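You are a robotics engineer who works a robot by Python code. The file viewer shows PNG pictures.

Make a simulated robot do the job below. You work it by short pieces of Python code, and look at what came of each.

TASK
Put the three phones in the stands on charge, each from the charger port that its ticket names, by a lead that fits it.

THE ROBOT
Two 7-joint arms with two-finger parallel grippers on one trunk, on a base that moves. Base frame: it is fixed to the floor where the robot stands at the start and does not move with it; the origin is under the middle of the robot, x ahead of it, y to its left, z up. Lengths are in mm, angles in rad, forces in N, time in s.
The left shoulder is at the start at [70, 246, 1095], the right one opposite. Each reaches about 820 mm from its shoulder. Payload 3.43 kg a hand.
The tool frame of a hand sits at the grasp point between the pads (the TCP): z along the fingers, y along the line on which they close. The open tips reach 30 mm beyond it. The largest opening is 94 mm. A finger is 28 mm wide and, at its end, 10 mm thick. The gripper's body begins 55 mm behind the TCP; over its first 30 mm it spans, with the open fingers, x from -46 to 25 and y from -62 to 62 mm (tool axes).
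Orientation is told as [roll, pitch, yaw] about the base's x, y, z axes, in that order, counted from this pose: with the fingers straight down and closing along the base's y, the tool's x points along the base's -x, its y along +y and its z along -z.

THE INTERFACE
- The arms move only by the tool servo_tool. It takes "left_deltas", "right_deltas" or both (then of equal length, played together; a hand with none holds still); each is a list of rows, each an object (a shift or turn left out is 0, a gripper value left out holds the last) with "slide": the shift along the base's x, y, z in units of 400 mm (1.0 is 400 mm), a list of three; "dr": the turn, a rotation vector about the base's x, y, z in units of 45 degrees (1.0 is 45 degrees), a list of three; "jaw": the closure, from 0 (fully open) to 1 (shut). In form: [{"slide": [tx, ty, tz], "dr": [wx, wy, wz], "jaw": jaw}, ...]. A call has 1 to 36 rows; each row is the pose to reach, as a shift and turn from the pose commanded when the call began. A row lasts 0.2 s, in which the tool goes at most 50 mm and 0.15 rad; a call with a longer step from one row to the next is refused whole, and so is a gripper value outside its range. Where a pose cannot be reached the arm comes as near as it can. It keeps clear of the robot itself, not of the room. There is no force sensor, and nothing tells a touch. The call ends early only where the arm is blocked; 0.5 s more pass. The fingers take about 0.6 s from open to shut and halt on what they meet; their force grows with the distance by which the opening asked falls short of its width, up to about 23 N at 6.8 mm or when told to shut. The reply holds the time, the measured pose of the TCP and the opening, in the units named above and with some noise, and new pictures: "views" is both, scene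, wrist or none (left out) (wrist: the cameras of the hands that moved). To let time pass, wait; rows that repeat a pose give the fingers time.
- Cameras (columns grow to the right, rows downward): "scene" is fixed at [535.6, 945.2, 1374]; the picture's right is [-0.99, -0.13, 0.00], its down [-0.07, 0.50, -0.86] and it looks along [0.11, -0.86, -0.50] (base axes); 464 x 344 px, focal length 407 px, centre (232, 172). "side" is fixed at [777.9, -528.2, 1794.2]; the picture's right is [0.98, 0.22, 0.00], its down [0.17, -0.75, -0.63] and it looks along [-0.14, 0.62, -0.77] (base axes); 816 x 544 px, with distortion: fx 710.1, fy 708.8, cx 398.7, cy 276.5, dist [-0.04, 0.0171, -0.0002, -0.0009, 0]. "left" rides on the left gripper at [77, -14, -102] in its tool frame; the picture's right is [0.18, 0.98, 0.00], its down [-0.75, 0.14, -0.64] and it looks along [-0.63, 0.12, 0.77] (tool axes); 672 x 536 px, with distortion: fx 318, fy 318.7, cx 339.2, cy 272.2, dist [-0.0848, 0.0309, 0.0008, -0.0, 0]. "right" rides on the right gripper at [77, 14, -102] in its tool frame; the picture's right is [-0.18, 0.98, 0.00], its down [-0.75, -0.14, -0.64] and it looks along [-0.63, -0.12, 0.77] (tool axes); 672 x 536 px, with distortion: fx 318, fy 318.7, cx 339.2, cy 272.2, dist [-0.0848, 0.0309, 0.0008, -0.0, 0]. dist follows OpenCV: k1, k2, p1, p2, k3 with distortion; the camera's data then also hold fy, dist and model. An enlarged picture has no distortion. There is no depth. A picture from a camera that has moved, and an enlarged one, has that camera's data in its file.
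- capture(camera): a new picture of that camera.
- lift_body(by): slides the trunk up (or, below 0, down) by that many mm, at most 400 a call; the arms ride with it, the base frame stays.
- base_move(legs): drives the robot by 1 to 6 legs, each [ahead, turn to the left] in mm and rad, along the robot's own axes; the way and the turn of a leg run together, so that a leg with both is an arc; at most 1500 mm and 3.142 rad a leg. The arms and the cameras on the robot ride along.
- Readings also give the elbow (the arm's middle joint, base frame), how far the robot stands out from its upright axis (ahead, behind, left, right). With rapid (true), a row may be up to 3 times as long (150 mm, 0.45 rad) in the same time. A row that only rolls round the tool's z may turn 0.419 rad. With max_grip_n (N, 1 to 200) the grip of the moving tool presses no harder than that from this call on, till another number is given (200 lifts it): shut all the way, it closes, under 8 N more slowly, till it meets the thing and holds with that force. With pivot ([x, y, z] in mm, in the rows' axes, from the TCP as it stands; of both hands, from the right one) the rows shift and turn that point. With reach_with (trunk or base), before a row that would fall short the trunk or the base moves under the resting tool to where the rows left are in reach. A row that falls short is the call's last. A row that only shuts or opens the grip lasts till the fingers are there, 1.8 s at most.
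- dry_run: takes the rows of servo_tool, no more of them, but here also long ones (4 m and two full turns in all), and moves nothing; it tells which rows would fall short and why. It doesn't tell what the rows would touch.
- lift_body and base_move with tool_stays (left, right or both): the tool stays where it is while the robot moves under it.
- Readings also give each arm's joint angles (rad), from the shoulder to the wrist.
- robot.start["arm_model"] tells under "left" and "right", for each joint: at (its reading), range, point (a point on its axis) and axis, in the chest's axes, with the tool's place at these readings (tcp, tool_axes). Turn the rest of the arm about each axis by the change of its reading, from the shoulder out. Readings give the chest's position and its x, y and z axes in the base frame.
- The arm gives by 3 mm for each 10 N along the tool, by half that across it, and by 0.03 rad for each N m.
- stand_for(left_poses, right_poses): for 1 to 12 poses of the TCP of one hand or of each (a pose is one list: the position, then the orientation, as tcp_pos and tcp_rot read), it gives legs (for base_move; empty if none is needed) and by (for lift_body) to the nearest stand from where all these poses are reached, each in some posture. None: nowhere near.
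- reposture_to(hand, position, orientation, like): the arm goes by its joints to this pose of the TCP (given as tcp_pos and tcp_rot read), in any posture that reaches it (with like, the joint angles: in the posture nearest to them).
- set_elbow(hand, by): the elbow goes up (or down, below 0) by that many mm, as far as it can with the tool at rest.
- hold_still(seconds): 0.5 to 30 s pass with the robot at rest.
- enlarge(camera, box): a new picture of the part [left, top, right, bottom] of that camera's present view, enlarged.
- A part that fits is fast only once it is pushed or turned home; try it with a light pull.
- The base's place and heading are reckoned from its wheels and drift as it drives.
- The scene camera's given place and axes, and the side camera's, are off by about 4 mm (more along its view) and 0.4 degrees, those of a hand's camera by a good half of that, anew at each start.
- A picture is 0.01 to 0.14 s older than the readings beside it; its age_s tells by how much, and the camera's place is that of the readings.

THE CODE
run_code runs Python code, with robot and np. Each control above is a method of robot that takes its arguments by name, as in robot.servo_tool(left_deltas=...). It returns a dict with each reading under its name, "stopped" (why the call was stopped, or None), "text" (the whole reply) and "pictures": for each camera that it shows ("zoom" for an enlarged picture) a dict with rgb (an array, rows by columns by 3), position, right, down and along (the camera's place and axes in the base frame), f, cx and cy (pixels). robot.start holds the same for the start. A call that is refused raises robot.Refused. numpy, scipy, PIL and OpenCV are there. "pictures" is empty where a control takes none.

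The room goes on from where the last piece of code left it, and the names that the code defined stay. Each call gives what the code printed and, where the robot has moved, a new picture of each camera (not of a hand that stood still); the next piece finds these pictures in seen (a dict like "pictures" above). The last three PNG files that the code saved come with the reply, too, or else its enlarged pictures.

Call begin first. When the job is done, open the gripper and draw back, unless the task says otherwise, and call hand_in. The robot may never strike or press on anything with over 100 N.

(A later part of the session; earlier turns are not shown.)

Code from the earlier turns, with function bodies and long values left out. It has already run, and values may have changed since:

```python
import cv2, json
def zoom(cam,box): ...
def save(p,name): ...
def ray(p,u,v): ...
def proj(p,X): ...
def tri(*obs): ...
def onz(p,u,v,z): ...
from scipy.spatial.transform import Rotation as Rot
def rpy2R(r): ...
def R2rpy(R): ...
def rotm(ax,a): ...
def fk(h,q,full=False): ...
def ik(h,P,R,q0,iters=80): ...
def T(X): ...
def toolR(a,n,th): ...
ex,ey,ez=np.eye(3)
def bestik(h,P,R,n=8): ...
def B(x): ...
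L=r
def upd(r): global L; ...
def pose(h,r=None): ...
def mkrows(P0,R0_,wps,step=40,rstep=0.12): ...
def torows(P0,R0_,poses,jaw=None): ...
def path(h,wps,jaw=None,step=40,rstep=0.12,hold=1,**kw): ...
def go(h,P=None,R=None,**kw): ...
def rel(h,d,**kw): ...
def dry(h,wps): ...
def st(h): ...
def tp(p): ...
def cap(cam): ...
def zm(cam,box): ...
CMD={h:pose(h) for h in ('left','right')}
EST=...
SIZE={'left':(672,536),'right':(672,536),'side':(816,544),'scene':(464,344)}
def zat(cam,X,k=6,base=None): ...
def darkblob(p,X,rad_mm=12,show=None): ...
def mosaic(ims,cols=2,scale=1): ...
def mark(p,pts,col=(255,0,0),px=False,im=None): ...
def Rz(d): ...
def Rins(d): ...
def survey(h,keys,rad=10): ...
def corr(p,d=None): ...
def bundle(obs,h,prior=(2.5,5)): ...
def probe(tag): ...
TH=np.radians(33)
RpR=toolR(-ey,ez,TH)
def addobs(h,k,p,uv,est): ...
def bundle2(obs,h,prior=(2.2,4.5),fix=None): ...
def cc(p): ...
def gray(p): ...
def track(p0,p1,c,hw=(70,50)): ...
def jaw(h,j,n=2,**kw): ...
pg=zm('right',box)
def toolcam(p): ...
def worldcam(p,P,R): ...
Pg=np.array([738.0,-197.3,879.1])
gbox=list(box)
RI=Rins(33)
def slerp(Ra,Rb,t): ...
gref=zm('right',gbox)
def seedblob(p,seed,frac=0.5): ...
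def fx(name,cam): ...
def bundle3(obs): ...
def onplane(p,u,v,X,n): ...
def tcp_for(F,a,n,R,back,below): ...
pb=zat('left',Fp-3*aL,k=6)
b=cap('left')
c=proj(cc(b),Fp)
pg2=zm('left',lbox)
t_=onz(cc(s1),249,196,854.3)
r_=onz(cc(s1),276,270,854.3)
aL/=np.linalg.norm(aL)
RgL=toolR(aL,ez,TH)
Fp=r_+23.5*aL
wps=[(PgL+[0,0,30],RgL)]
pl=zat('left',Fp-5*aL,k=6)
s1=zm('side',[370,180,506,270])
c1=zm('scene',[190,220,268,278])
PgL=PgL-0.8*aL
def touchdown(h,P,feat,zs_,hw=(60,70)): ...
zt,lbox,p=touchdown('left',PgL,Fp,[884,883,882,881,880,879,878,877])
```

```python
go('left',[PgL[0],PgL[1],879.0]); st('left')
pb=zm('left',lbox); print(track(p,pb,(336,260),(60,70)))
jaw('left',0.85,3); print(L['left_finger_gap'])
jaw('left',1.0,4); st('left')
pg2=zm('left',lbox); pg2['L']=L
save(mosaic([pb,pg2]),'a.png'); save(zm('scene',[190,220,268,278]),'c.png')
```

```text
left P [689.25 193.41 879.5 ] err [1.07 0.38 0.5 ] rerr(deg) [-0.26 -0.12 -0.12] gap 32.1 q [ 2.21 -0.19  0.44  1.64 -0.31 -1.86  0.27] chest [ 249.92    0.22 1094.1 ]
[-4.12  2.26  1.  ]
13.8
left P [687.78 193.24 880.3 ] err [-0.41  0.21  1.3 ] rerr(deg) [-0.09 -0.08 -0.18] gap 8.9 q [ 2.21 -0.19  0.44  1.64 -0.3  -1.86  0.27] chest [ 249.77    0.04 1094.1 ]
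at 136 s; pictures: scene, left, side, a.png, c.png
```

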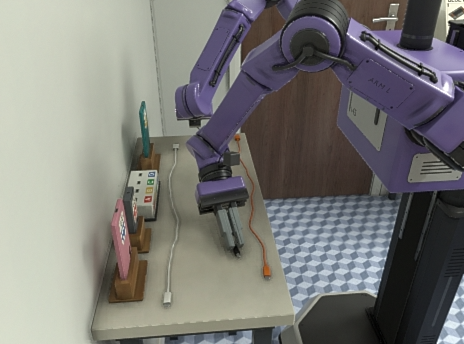

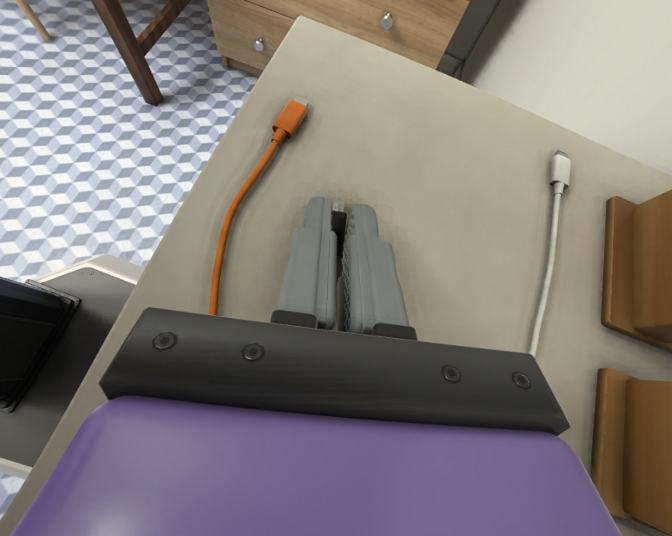

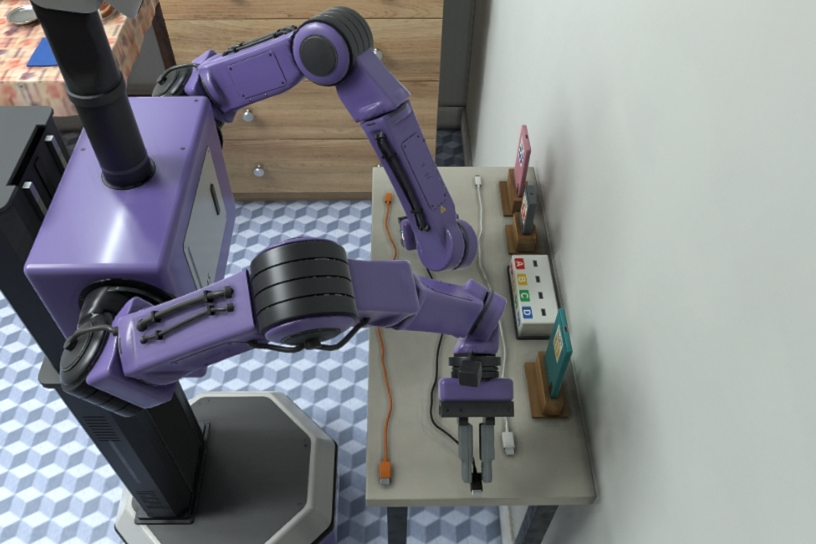

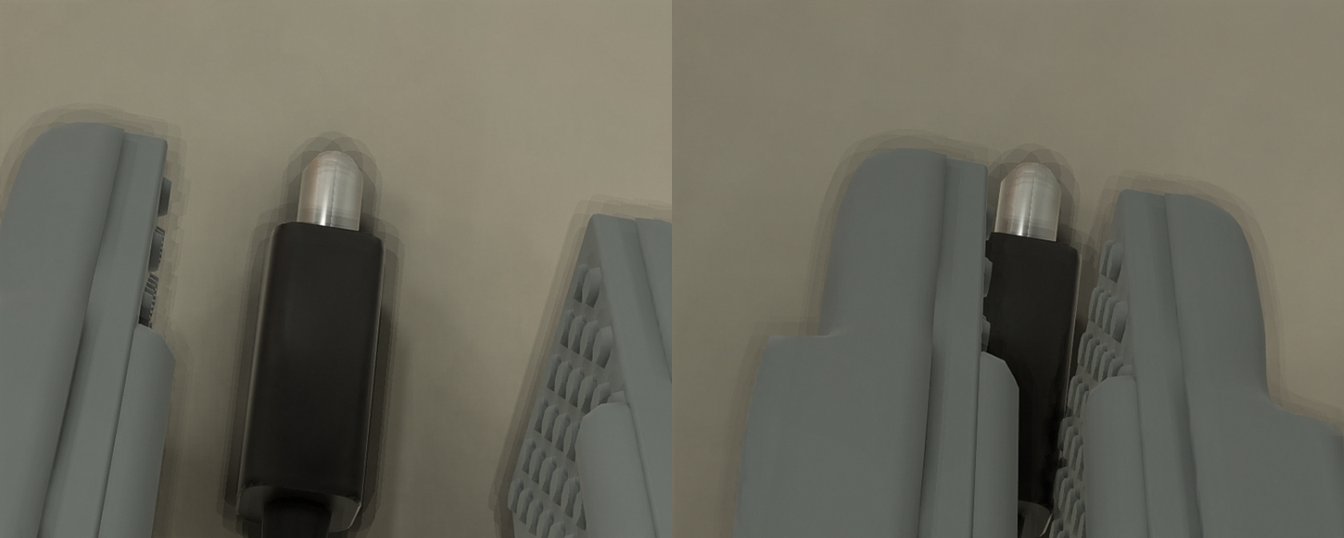

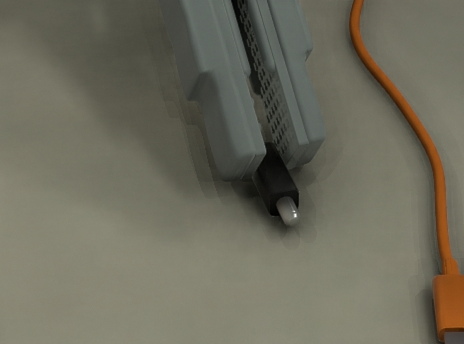

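```python
def path2(wl,wr,step=20,rstep=0.09,hold=1,**kw):
    cur={'left':CMD['left'],'right':CMD['right']}; poses={'left':[],'right':[]}
    for a_,b_ in zip(wl,wr):
        tg={'left':(np.array(a_[0],float),a_[1]),'right':(np.array(b_[0],float),b_[1])}
        n=max(len(mkrows(*cur[h],[tg[h]],step,rstep)) for h in tg)
        for h in tg:
            for i in range(1,n+1): poses[h].append((cur[h][0]+(tg[h][0]-cur[h][0])*i/n,slerp(cur[h][1],tg[h][1],i/n)))
        cur=tg
    for h in poses: poses[h]+=[poses[h][-1]]*hold
    while poses['left']:
        ch={h:poses[h][:36] for h in poses}; poses={h:poses[h][36:] for h in poses}
        r=upd(robot.servo_tool(left_deltas=torows(*CMD['left'],ch['left']),right_deltas=torows(*CMD['right'],ch['right']),**kw))
        ok=True
        for h in ch:
            CMD[h]=ch[h][-1]; P,R=pose(h); e=np.linalg.norm(P-CMD[h][0]); er=np.linalg.norm(Rot.from_matrix(R@CMD[h][1].T).as_rotvec())
            if r['stopped'] or e>6 or er>0.05: print('short?',h,e,er,r['text']); CMD[h]=(P,R); ok=False
        if not ok: return False
    return True
# round plug's tip in the left tool frame (axis 4.7 mm over the table)
PgL2=np.array([688.6,193.3,879.8]); w=worldcam(pg2,PgL2,RgL)
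tw=onz(w,1032-672,166,854.9); TIPL=RgL.T@(tw-PgL2); print(tw,TIPL, 'front top',RgL.T@(onz(w,1030-672,237,859.5)-PgL2))
lref=pg2; Rl0=RgL
wl=[([690,195,930],Rl0),([720,230,990],slerp(Rl0,RI,.5)),([750,270,1020],RI),([760,350,1040],RI)]
wr=[([750,-240,930],RpR),([755,-140,980],slerp(RpR,RI,.5)),([780,-50,985],RI),([810,60,975],RI)]
print(dry('left',wl)); print(dry('right',wr))
path2(wl,wr); st('left'); st('right')
p=zm('right',gbox); print(track(gref,p,(340,290),(60,35))); q=zm('left',lbox); print(track(lref,q,(360,250),(40,35)))
save(mosaic([q,p]),'a.png')
```

```text
[679.02 237.28 854.9 ] [ 3.63  0.8  51.31] front top [ 2.28  0.91 40.78]
every row is in reach
right hand would fall short: row 4 (row 4: the arm would meet the other arm; short by 115.0 mm and 0.0 rad; the last pose is in reach with the trunk moved by -150.0 mm; with reach_with the robot looks for a place from which the rows are in reach)
left P [ 760.9   349.97 1040.8 ] err [ 0.9  -0.03  0.8 ] rerr(deg) [-0.05 -0.06 -0.15] gap 8.9 q [ 2.94  1.25  0.39  2.08 -1.2  -1.29  1.05] chest [ 249.72    0.26 1095.2 ]
right P [810.92  59.45 974.2 ] err [ 0.92 -0.55 -0.8 ] rerr(deg) [0.14 0.05 0.09] gap 15.0 q [ 2.48 -0.26  0.68  1.51 -0.77 -0.8   1.53] chest [ 249.72    0.26 1095.2 ]
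[1.35 0.05 1.  ]
[127.97 -43.68   0.85]
at 143 s; pictures: scene, right, left, side, a.png
```

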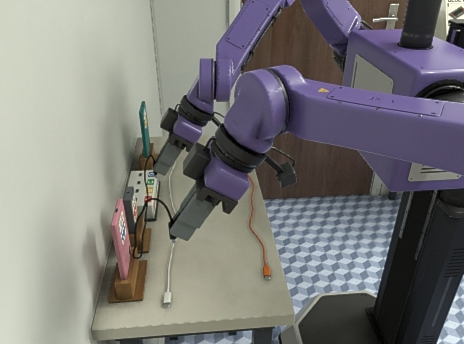

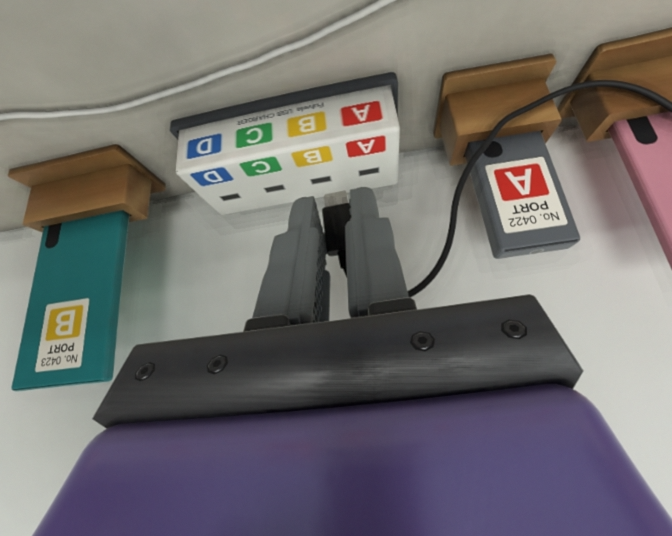

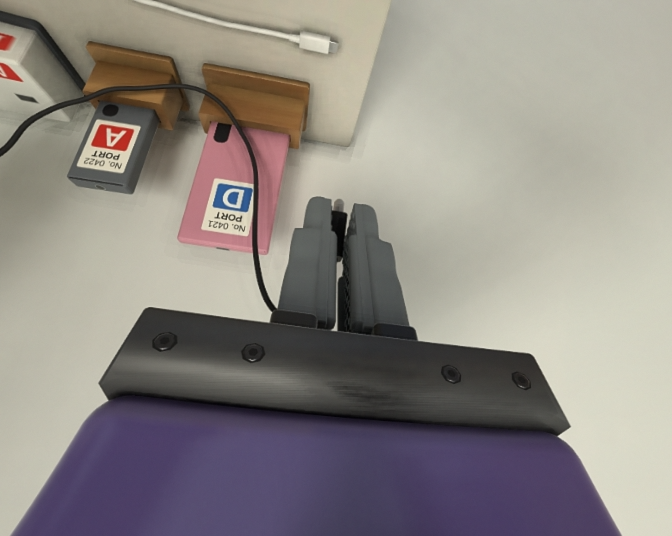

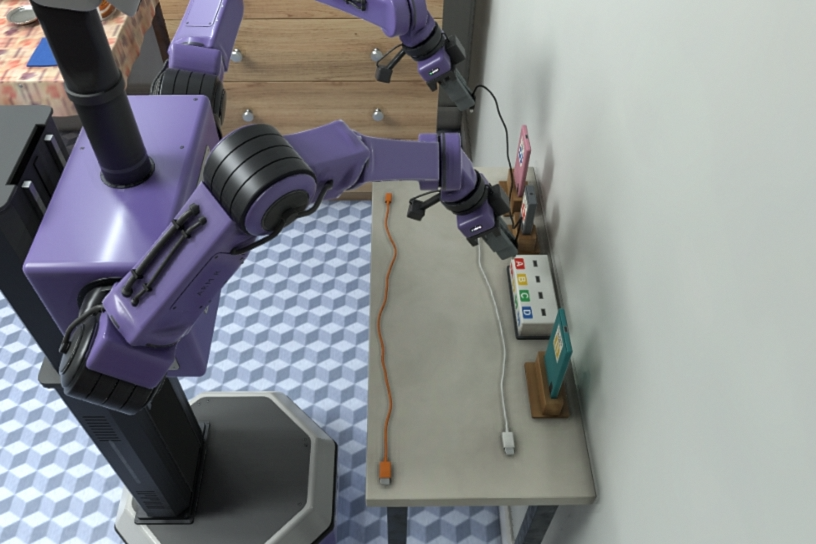

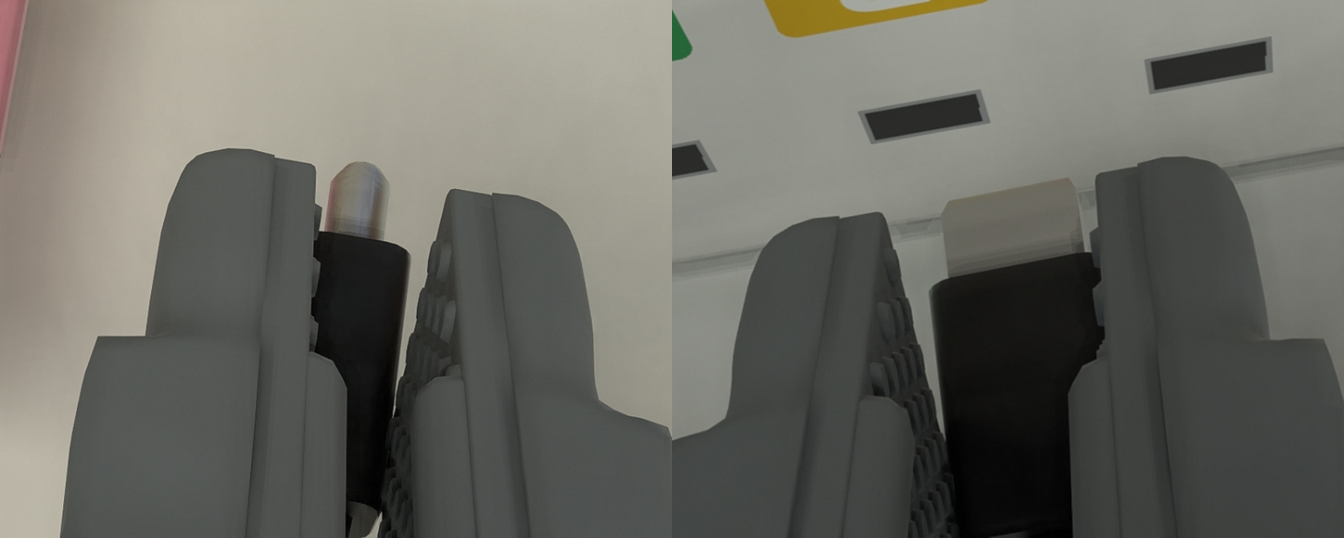

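```python
w=worldcam(pg,Pg,RpR)
c1,c2=onz(w,274,201,855.4),onz(w,396,178,855.4); TIPR=RpR.T@((c1+c2)/2-[0,0,1.5]-Pg); print(c1,c2,TIPR)
YAW=Rz(-0.24); RI=YAW@Rins(33)
PA=EST['A']-RI@TIPR; print(PA)
wl=[([740,390,1010],RI),([730,400,1000],RI)]
wr=[(PA+[-10,0,25],RI),(PA+[0,0,12],RI)]
print(dry('left',wl)); print(dry('right',wr))
path2(wl,wr,step=15); go('right',PA+[0,0,4],step=3); st('right'); st('left')
upd(robot.hold_still(seconds=0.5))
def sidebox(X,cam='side'):
    b=cap(cam); c=proj(cc(b),X); W,H=SIZE[cam]; return [c[0]-W/12,c[1]-H/12,c[0]+W/12,c[1]+H/12]
def crop(p,c,hw=(60,45),k=6,im=None):
    x,y=int(round(c[0])),int(round(c[1])); im=p['rgb'] if im is None else im
    return cv2.resize(im[max(0,y-hw[1]):y+hw[1],max(0,x-hw[0]):x+hw[0]],None,fx=k,fy=k,interpolation=cv2.INTER_CUBIC)
sbox=sidebox(EST['A']); gb2=[gbox[0],gbox[1]-12,gbox[2],gbox[3]-12]
p=zm('right',gb2); s=zm('side',sbox); save(p,'a.png'); save(s,'b.png'); save(crop(s,proj(cc(s),EST['A'])),'c.png')
```

```text
[ 743.64 -241.29  855.4 ] [ 732.65 -241.48  855.4 ] [ 2.88 -0.14 50.7 ]
[855.83  79.88 934.28]
every row is in reach
every row is in reach
right P [856.33  80.84 937.2 ] err [ 0.5   0.95 -1.08] rerr(deg) [0.14 0.05 0.33] gap 15.0 q [ 2.22 -0.28  0.7   1.25 -0.87 -0.9   1.54] chest [ 248.99    0.23 1094.1 ]
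left P [731.6  399.78 999.8 ] err [ 1.6  -0.22 -0.2 ] rerr(deg) [-0.1  -0.12  0.18] gap 8.9 q [ 2.68  1.68  0.71  2.15 -1.34 -1.58  0.99] chest [ 248.99    0.23 1094.1 ]
at 147 s; pictures: scene, right, left, side, a.png, b.png, c.png
```

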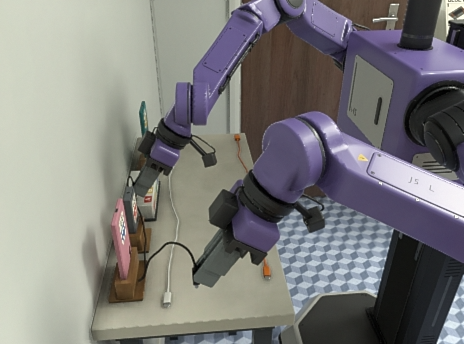

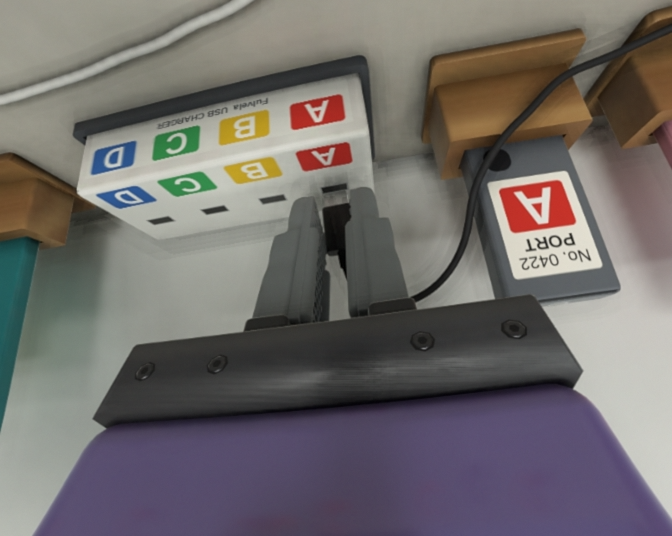

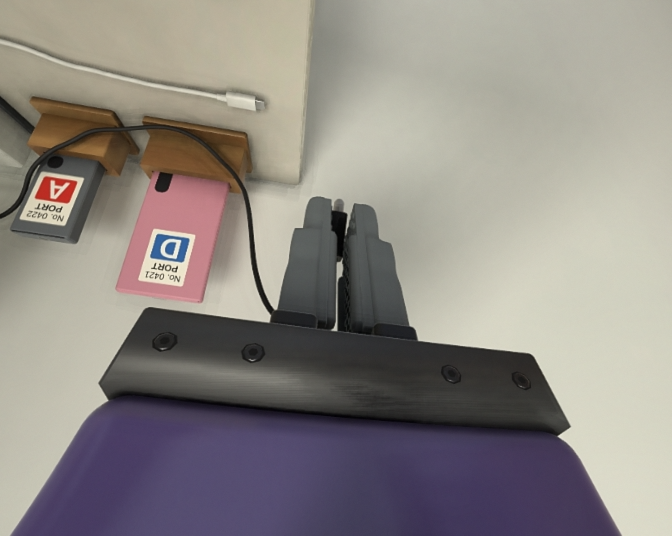

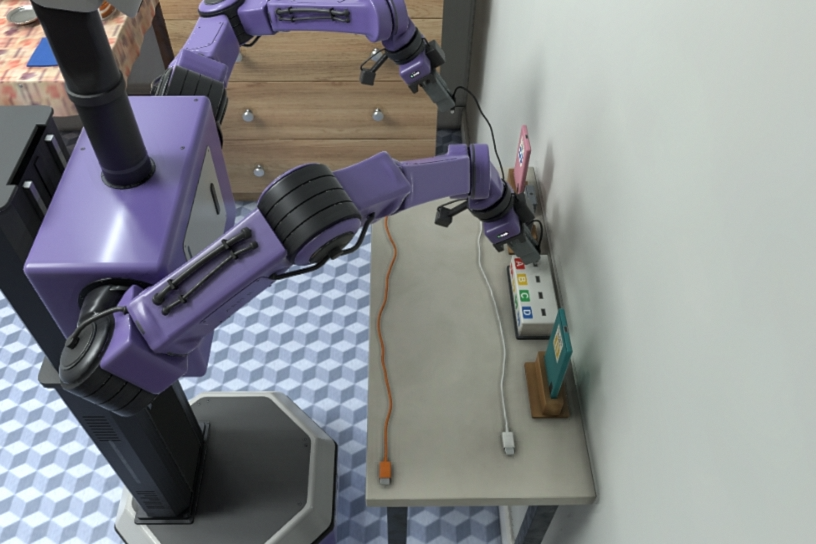

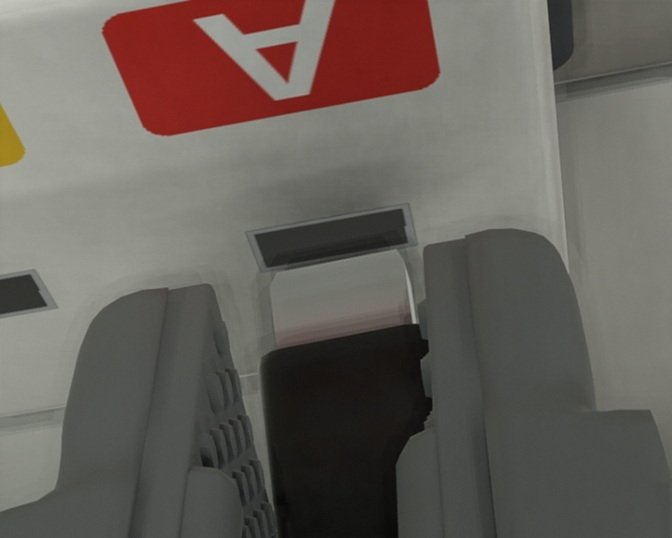

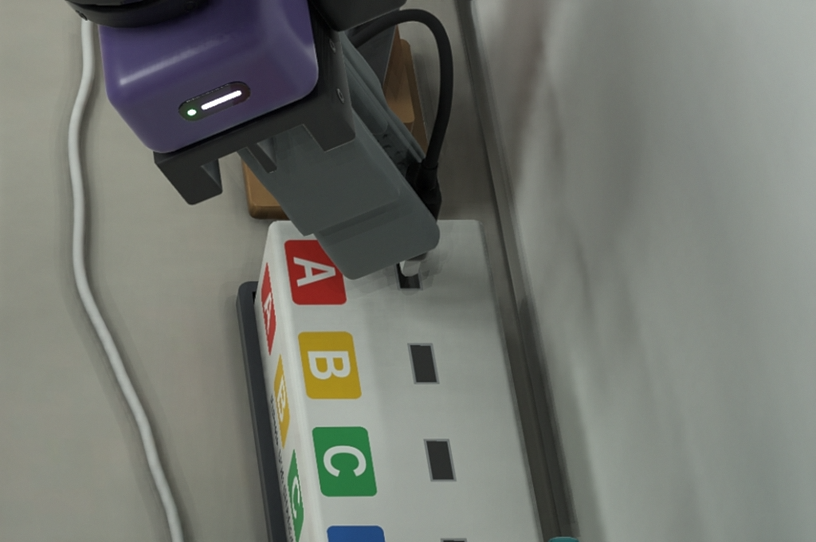

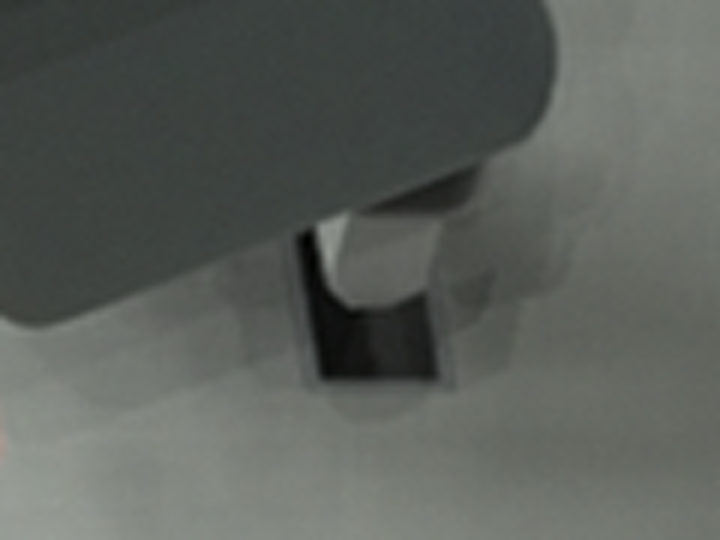

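```python
def offset(items):
    # items: (picture, socket ref point 3D, its pixel, tip ref point 3D when centred at the mouth, its pixel)
    A=[];b_=[]
    for p,Xs,us,Xt,ut in items:
        p=cc(p); sh=np.array(us,float)-proj(p,Xs); Xt=np.array(Xt,float)
        J=np.stack([(proj(p,Xt+e*0.5)-proj(p,Xt-e*0.5)) for e in np.eye(3)],1)
        A.append(J); b_.append(np.array(ut,float)-sh-proj(p,Xt))
    A=np.vstack(A); b_=np.concatenate(b_); d=np.linalg.lstsq(A,b_,rcond=None)[0]
    print('offset',d,'res px',A@d-b_); return d
def uncrop(p,c,uv,hw=(60,45),k=6): return np.array([int(round(c[0]))-hw[0]+(uv[0]+0.5)/k-0.5,int(round(c[1]))-hw[1]+(uv[1]+0.5)/k-0.5])
X=EST['A']; c=proj(cc(s),X)
pp=dict(p); pp['L']=L
for uv in [(246,232),(409,203),(418,245),(261,272),(254,235),(403,209),(408,242),(265,267)]: print(onz(cc(pp),*uv,X[2])-onz(cc(pp),333.7,238.6,X[2]))
d=offset([(pp,X,(333.7,238.6),X+[-1.5,0,0],(335,261.5)),(s,X+[0,-6.3,0],uncrop(s,c,(378,379)),X+[0,-5.5,0],uncrop(s,c,(382,308)))])
save(crop(p,(335,250),hw=(110,70),k=4),'a.png')
```

```text
[-3.46 -7.35  0.  ]
[-3.48  7.32  0.  ]
[3.43 7.27 0.  ]
[ 3.37 -7.39  0.  ]
[-2.78 -6.77  0.  ]
[-2.73  6.68  0.  ]
[2.65 6.44 0.  ]
[ 2.66 -6.87  0.  ]
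offset [-0.4   0.12  3.59] res px [ 0.31  0.27 -0.62  1.16]
at 147 s; pictures: a.png
```

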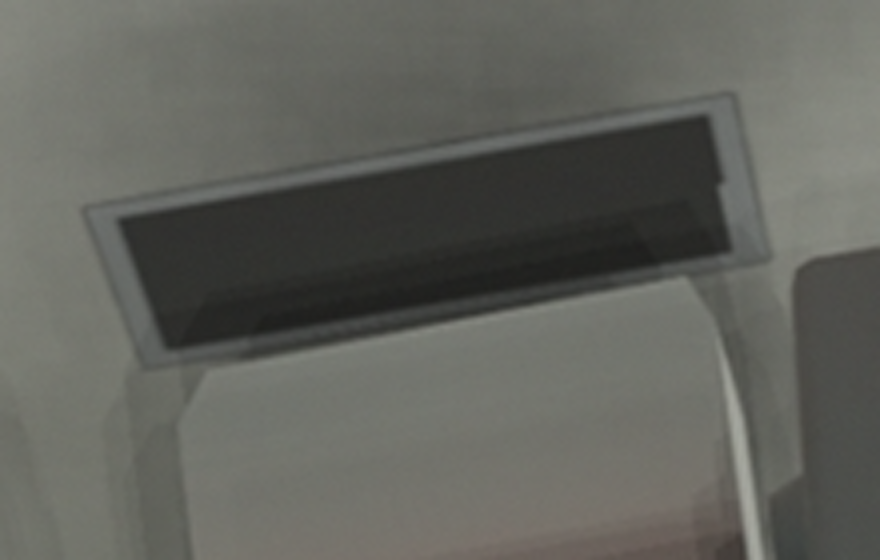

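```python
def motion(p0,p1,c,hw,X):
    # camera's advance (v, z) from the shift of a fixed feature, u taken as constant
    t=track(p0,p1,c,hw); q=cc(p0)
    J=np.stack([(proj(q,X-e*0.5)-proj(q,X+e*0.5)) for e in (ey,ez)],1)
    return np.linalg.solve(J,t[:2]),t[2]
P0=CMD['right'][0].copy(); p0=pp; ims=[]
for dz in (-1.5,-3,-4.5,-6,-7.5):
    go('right',P0+[0.35,-0.1,dz]); p=zm('right',gb2)
    m,sc=motion(p0,p,(270,125),(110,22),X+[-14,0,0]); print(dz,m,round(sc,2),pose('right')[0],L['right_tcp_rot'],'plug',track(p0,p,(340,365),(50,25)))
    ims.append(crop(p,(335,290),hw=(130,110),k=2))
    if m[1]-dz>1.3: break
s=zm('side',sbox); save(mosaic(ims,cols=3),'a.png'); save(crop(s,c),'b.png')
```

```text
-1.5 [-0.91 -0.39] 1.0 [856.08  78.84 935.6 ] [0.003, -0.575, 0.228] plug [-0.11 -0.06  0.99]
-3 [-0.65 -2.85] 1.0 [855.93  78.67 934.7 ] [0.003, -0.575, 0.228] plug [-0.05 -0.04  0.99]
-4.5 [-0.05 -3.59] 0.99 [856.46  80.5  933.4 ] [0.003, -0.575, 0.228] plug [-5.77  3.01  0.99]
-6 [ 0.09 -4.64] 1.0 [855.66  78.83 933.  ] [0.003, -0.575, 0.228] plug [-5.79  3.02  0.99]
at 149 s; pictures: scene, right, side, a.png, b.png
```

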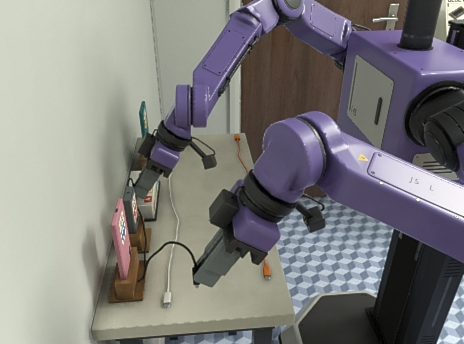

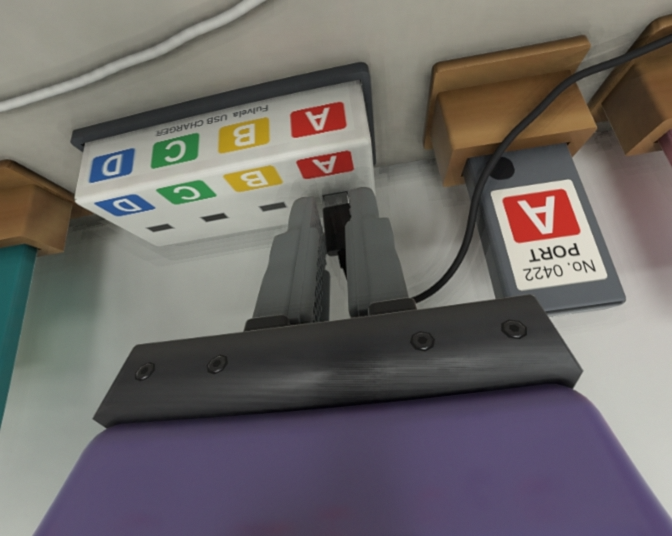

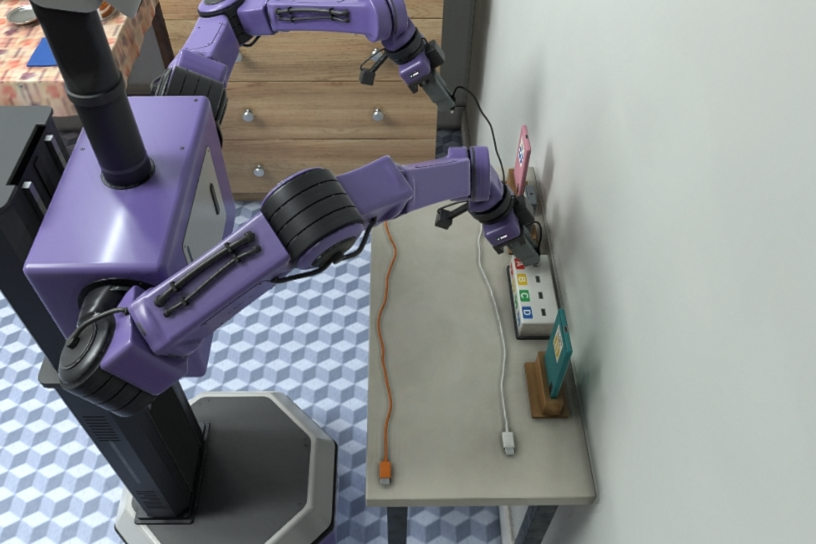

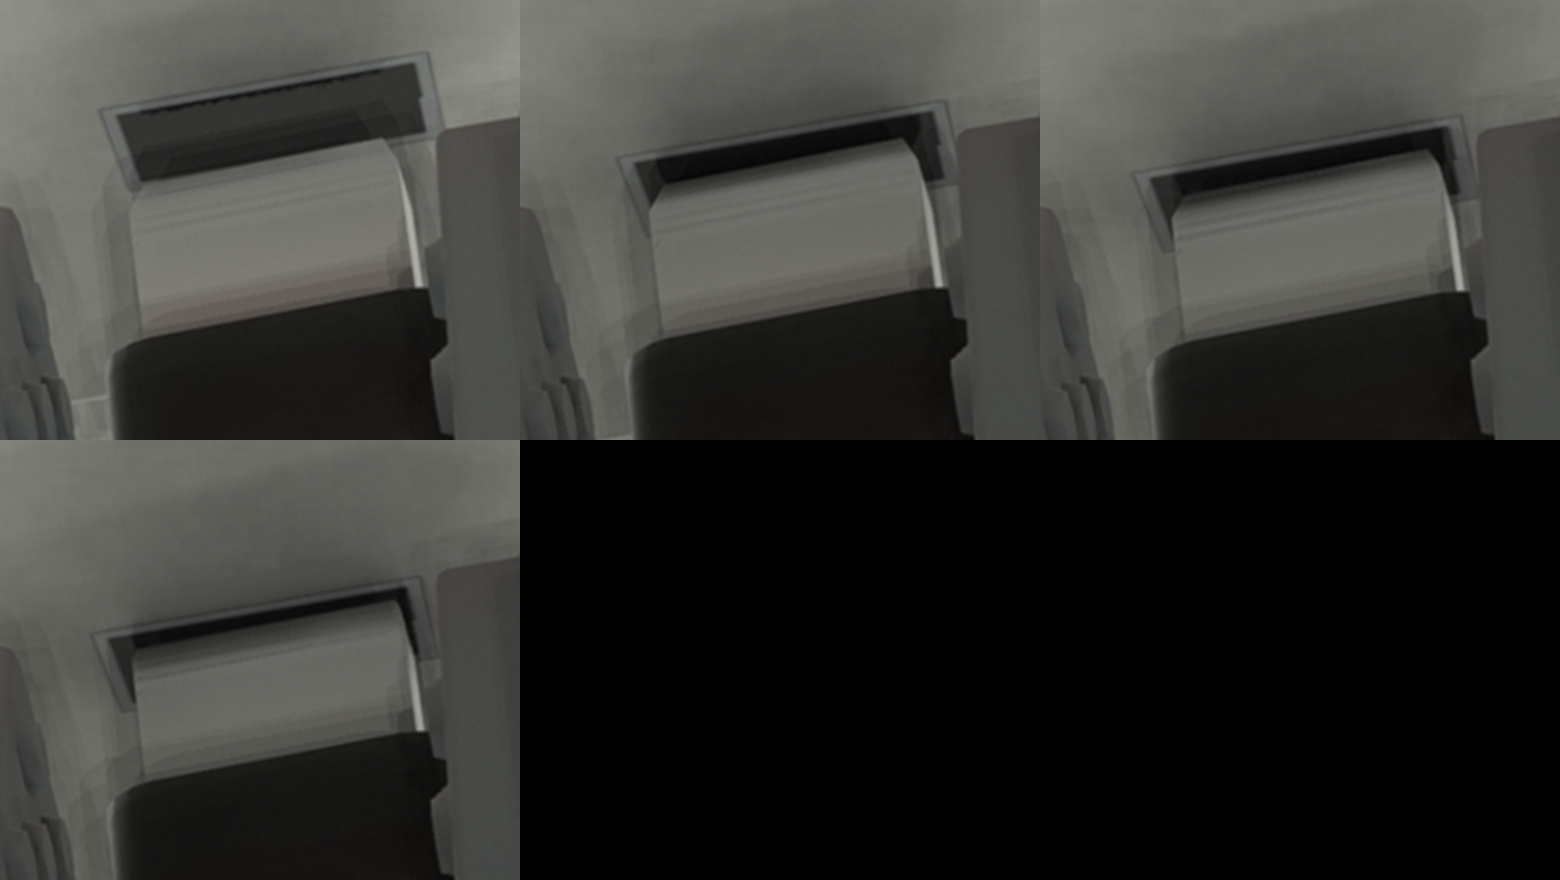

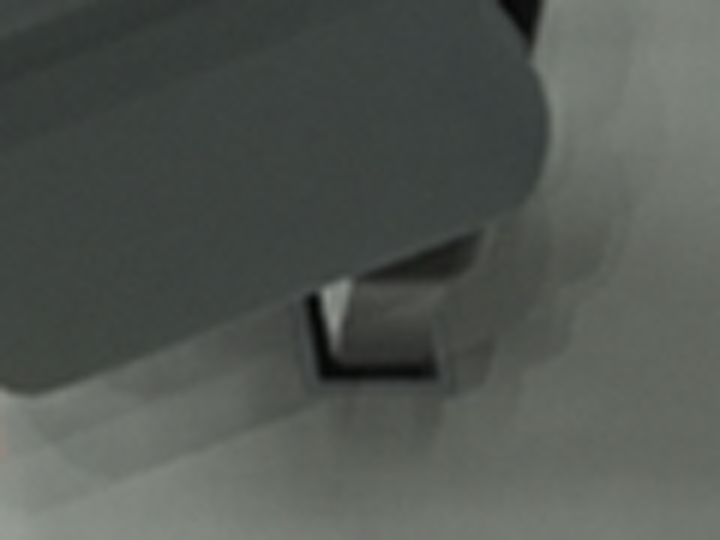

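```python
ims=[]
for dz in (-7.5,-9,-10.5,-12,-13.5,-15,-16):
    go('right',P0+[0.35,-0.1,dz]); p=zm('right',gb2)
    m,sc=motion(p0,p,(270,125),(110,22),X+[-14,0,0]); print(dz,m,round(sc,2),pose('right')[0],L['right_tcp_rot'],'plug',track(p0,p,(340,385),(70,15)))
    ims.append(crop(p,(335,330),hw=(130,90),k=2))
    if m[1]-dz>3.5: break
s=zm('side',sbox); save(mosaic(ims,cols=3),'a.png'); save(crop(s,c),'b.png'); save(p,'c.png')
```

```text
-7.5 [ 0.13 -5.32] 1.0 [856.17  80.57 931.4 ] [0.003, -0.575, 0.228] plug [ 0.2  21.78  0.71]
-9 [ 0.13 -5.89] 1.0 [856.17  80.57 930.9 ] [0.003, -0.577, 0.228] plug [-0.43 22.54  0.71]
-10.5 [-0.04 -6.9 ] 1.0 [856.66  78.71 931.1 ] [0.002, -0.582, 0.226] plug [ 0.94 25.36  0.7 ]
at 150 s; pictures: scene, side, a.png, b.png, c.png
```

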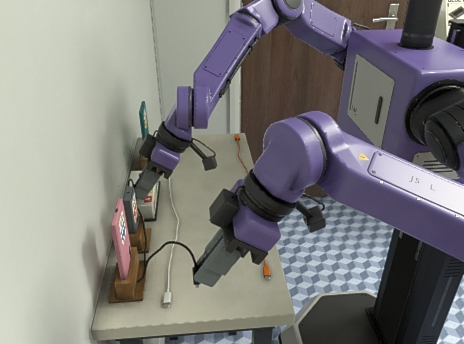

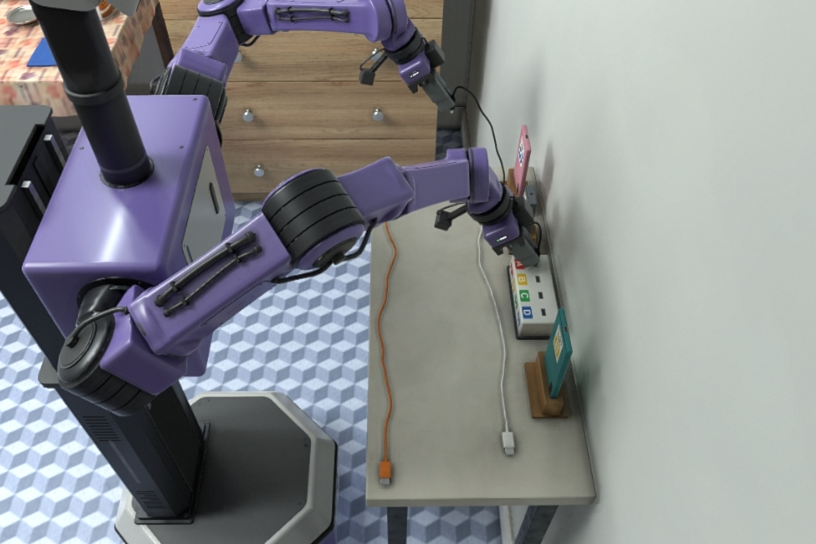

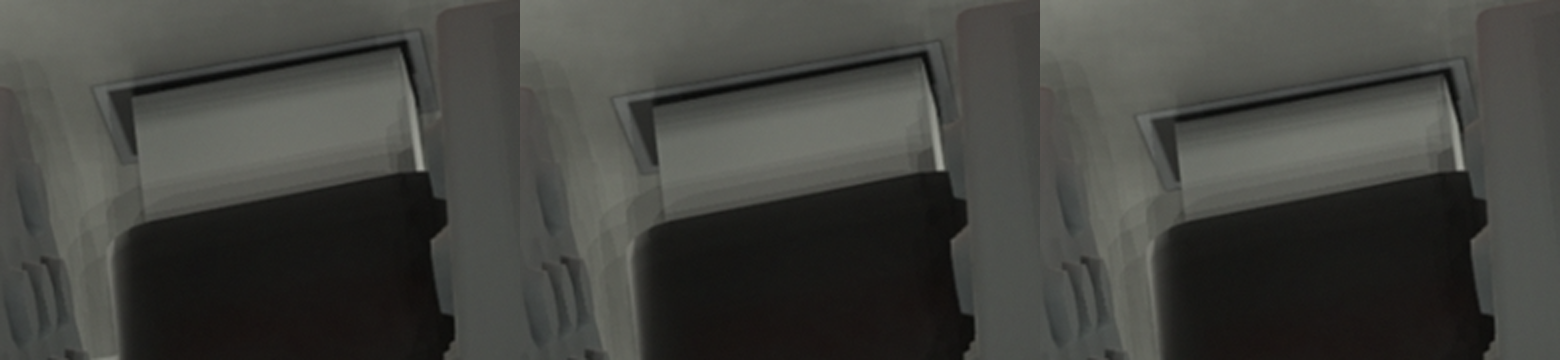

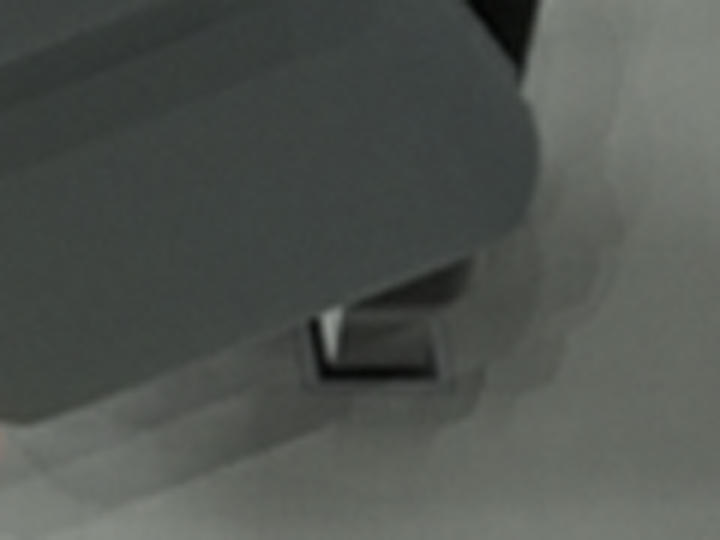

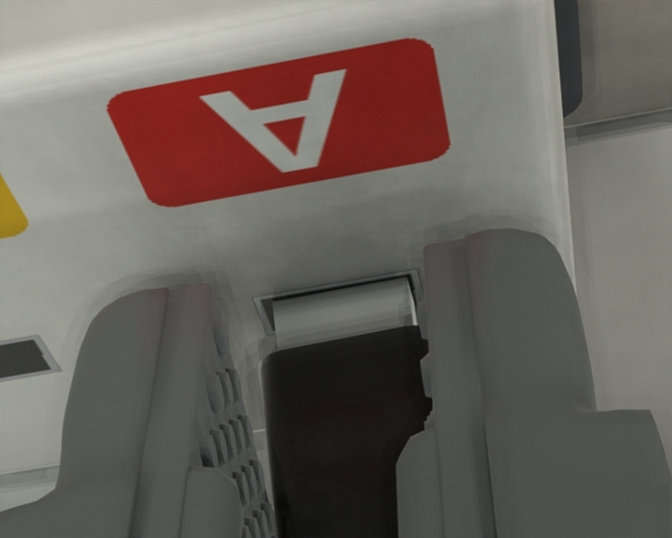

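```python
ims=[]; pr=p
for dz in (-12,-13.5,-15,-16.5,-18):
    go('right',P0+[0.35,-0.1,dz]); p=zm('right',gb2)
    m,sc=motion(p0,p,(270,125),(110,22),X+[-14,0,0]); tr=track(pr,p,(275,365),(22,22)); print(dz,m,round(sc,2),pose('right')[0],L['right_tcp_rot'],'plug',tr)
    ims.append(crop(p,(335,330),hw=(130,90),k=2))
    if m[1]-dz>5.5: break
s=zm('side',sbox); save(mosaic(ims,cols=3),'a.png'); save(crop(s,c),'b.png'); save(p,'c.png')
```

```text
-12 [ 0.12 -7.64] 0.99 [854.92  80.04 929.5 ] [0.001, -0.586, 0.227] plug [0.03 0.02 1.  ]
-13.5 [-0.06 -8.16] 0.99 [854.89  79.94 929.  ] [0.001, -0.586, 0.227] plug [0.04 0.03 1.  ]
-15 [ 0.09 -8.43] 0.99 [855.93  79.08 927.7 ] [0.001, -0.586, 0.227] plug [ 0.02 -0.03  1.  ]
at 152 s; pictures: scene, side, a.png, b.png, c.png
```

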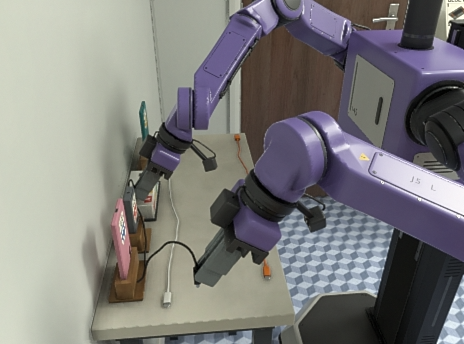

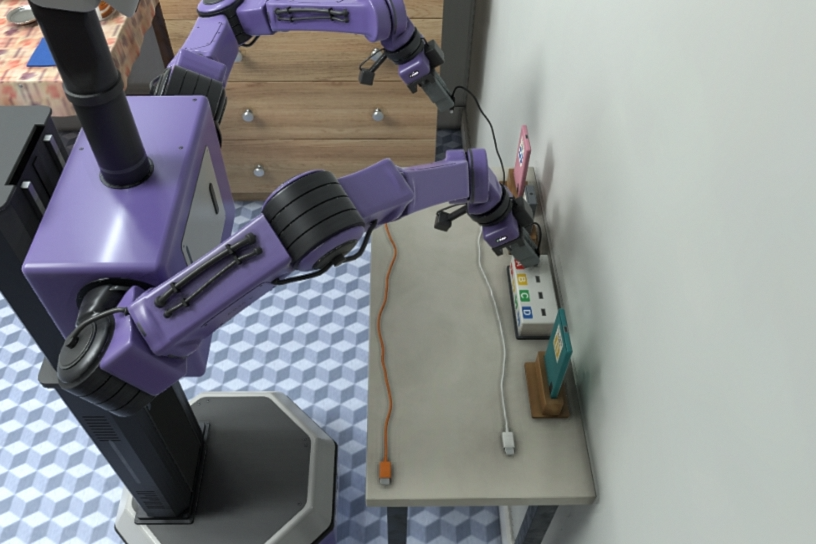

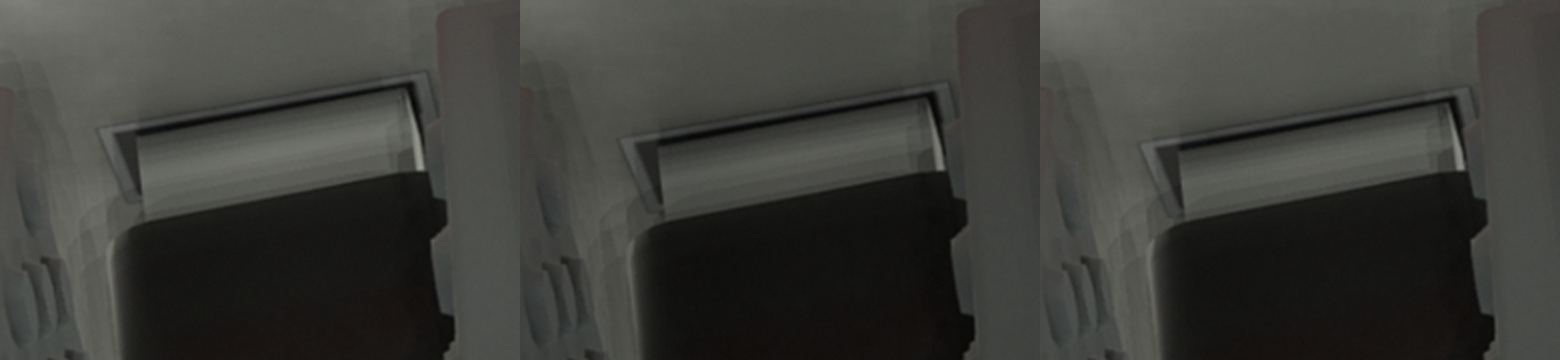

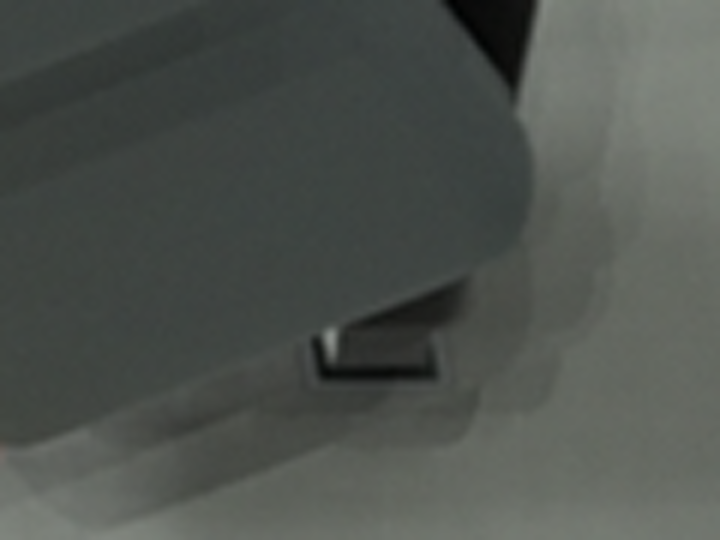

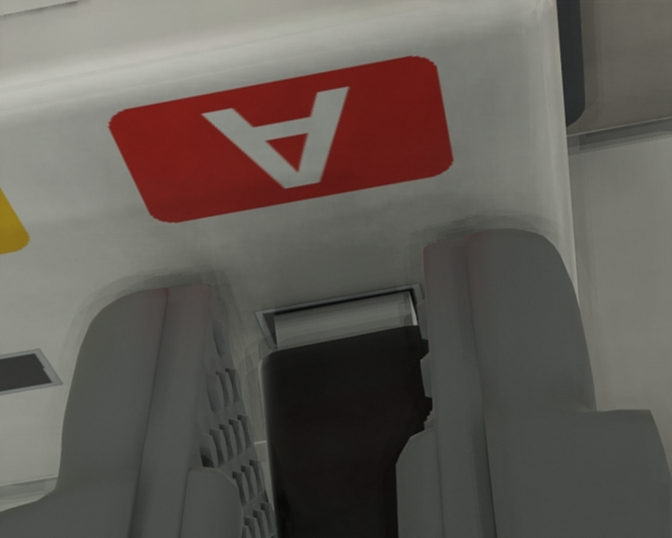

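```python
ims=[]
for du,dv in ((0.35,-0.8),(0.35,-1.3),(1.1,-0.9),(-0.4,-0.9),(0.35,-0.7)):
    go('right',P0+[du,dv,-15]); p=zm('right',gb2)
    m,sc=motion(p0,p,(270,125),(110,22),X+[-14,0,0]); tr=track(pr,p,(275,365),(22,22)); print(du,dv,m,round(sc,2),pose('right')[0],L['right_tcp_rot'],'plug',tr)
    ims.append(crop(p,(335,330),hw=(130,90),k=2))
s=zm('side',sbox); save(mosaic(ims,cols=3),'a.png'); save(crop(s,c),'b.png'); save(p,'c.png')
```

```text
0.35 -0.8 [ 0.24 -8.58] 0.99 [855.88  78.89 927.5 ] [0.005, -0.587, 0.226] plug [ 0.07 -0.1   0.99]
0.35 -1.3 [-0.02 -8.64] 0.99 [855.86  78.79 927.5 ] [0.004, -0.588, 0.227] plug [ 0.41 -0.06  0.99]
1.1 -0.9 [-0.   -8.63] 0.99 [855.96  78.77 927.5 ] [0.007, -0.585, 0.227] plug [ 0.76 -0.2   0.99]
-0.4 -0.9 [-0.25 -8.68] 0.99 [855.93  78.67 927.4 ] [0.007, -0.586, 0.226] plug [ 0.98 -0.21  0.99]
0.35 -0.7 [ 0.13 -8.7 ] 0.99 [855.93  78.67 927.4 ] [0.007, -0.589, 0.226] plug [ 1.05 -0.21  0.99]
at 154 s; pictures: scene, side, a.png, b.png, c.png
```

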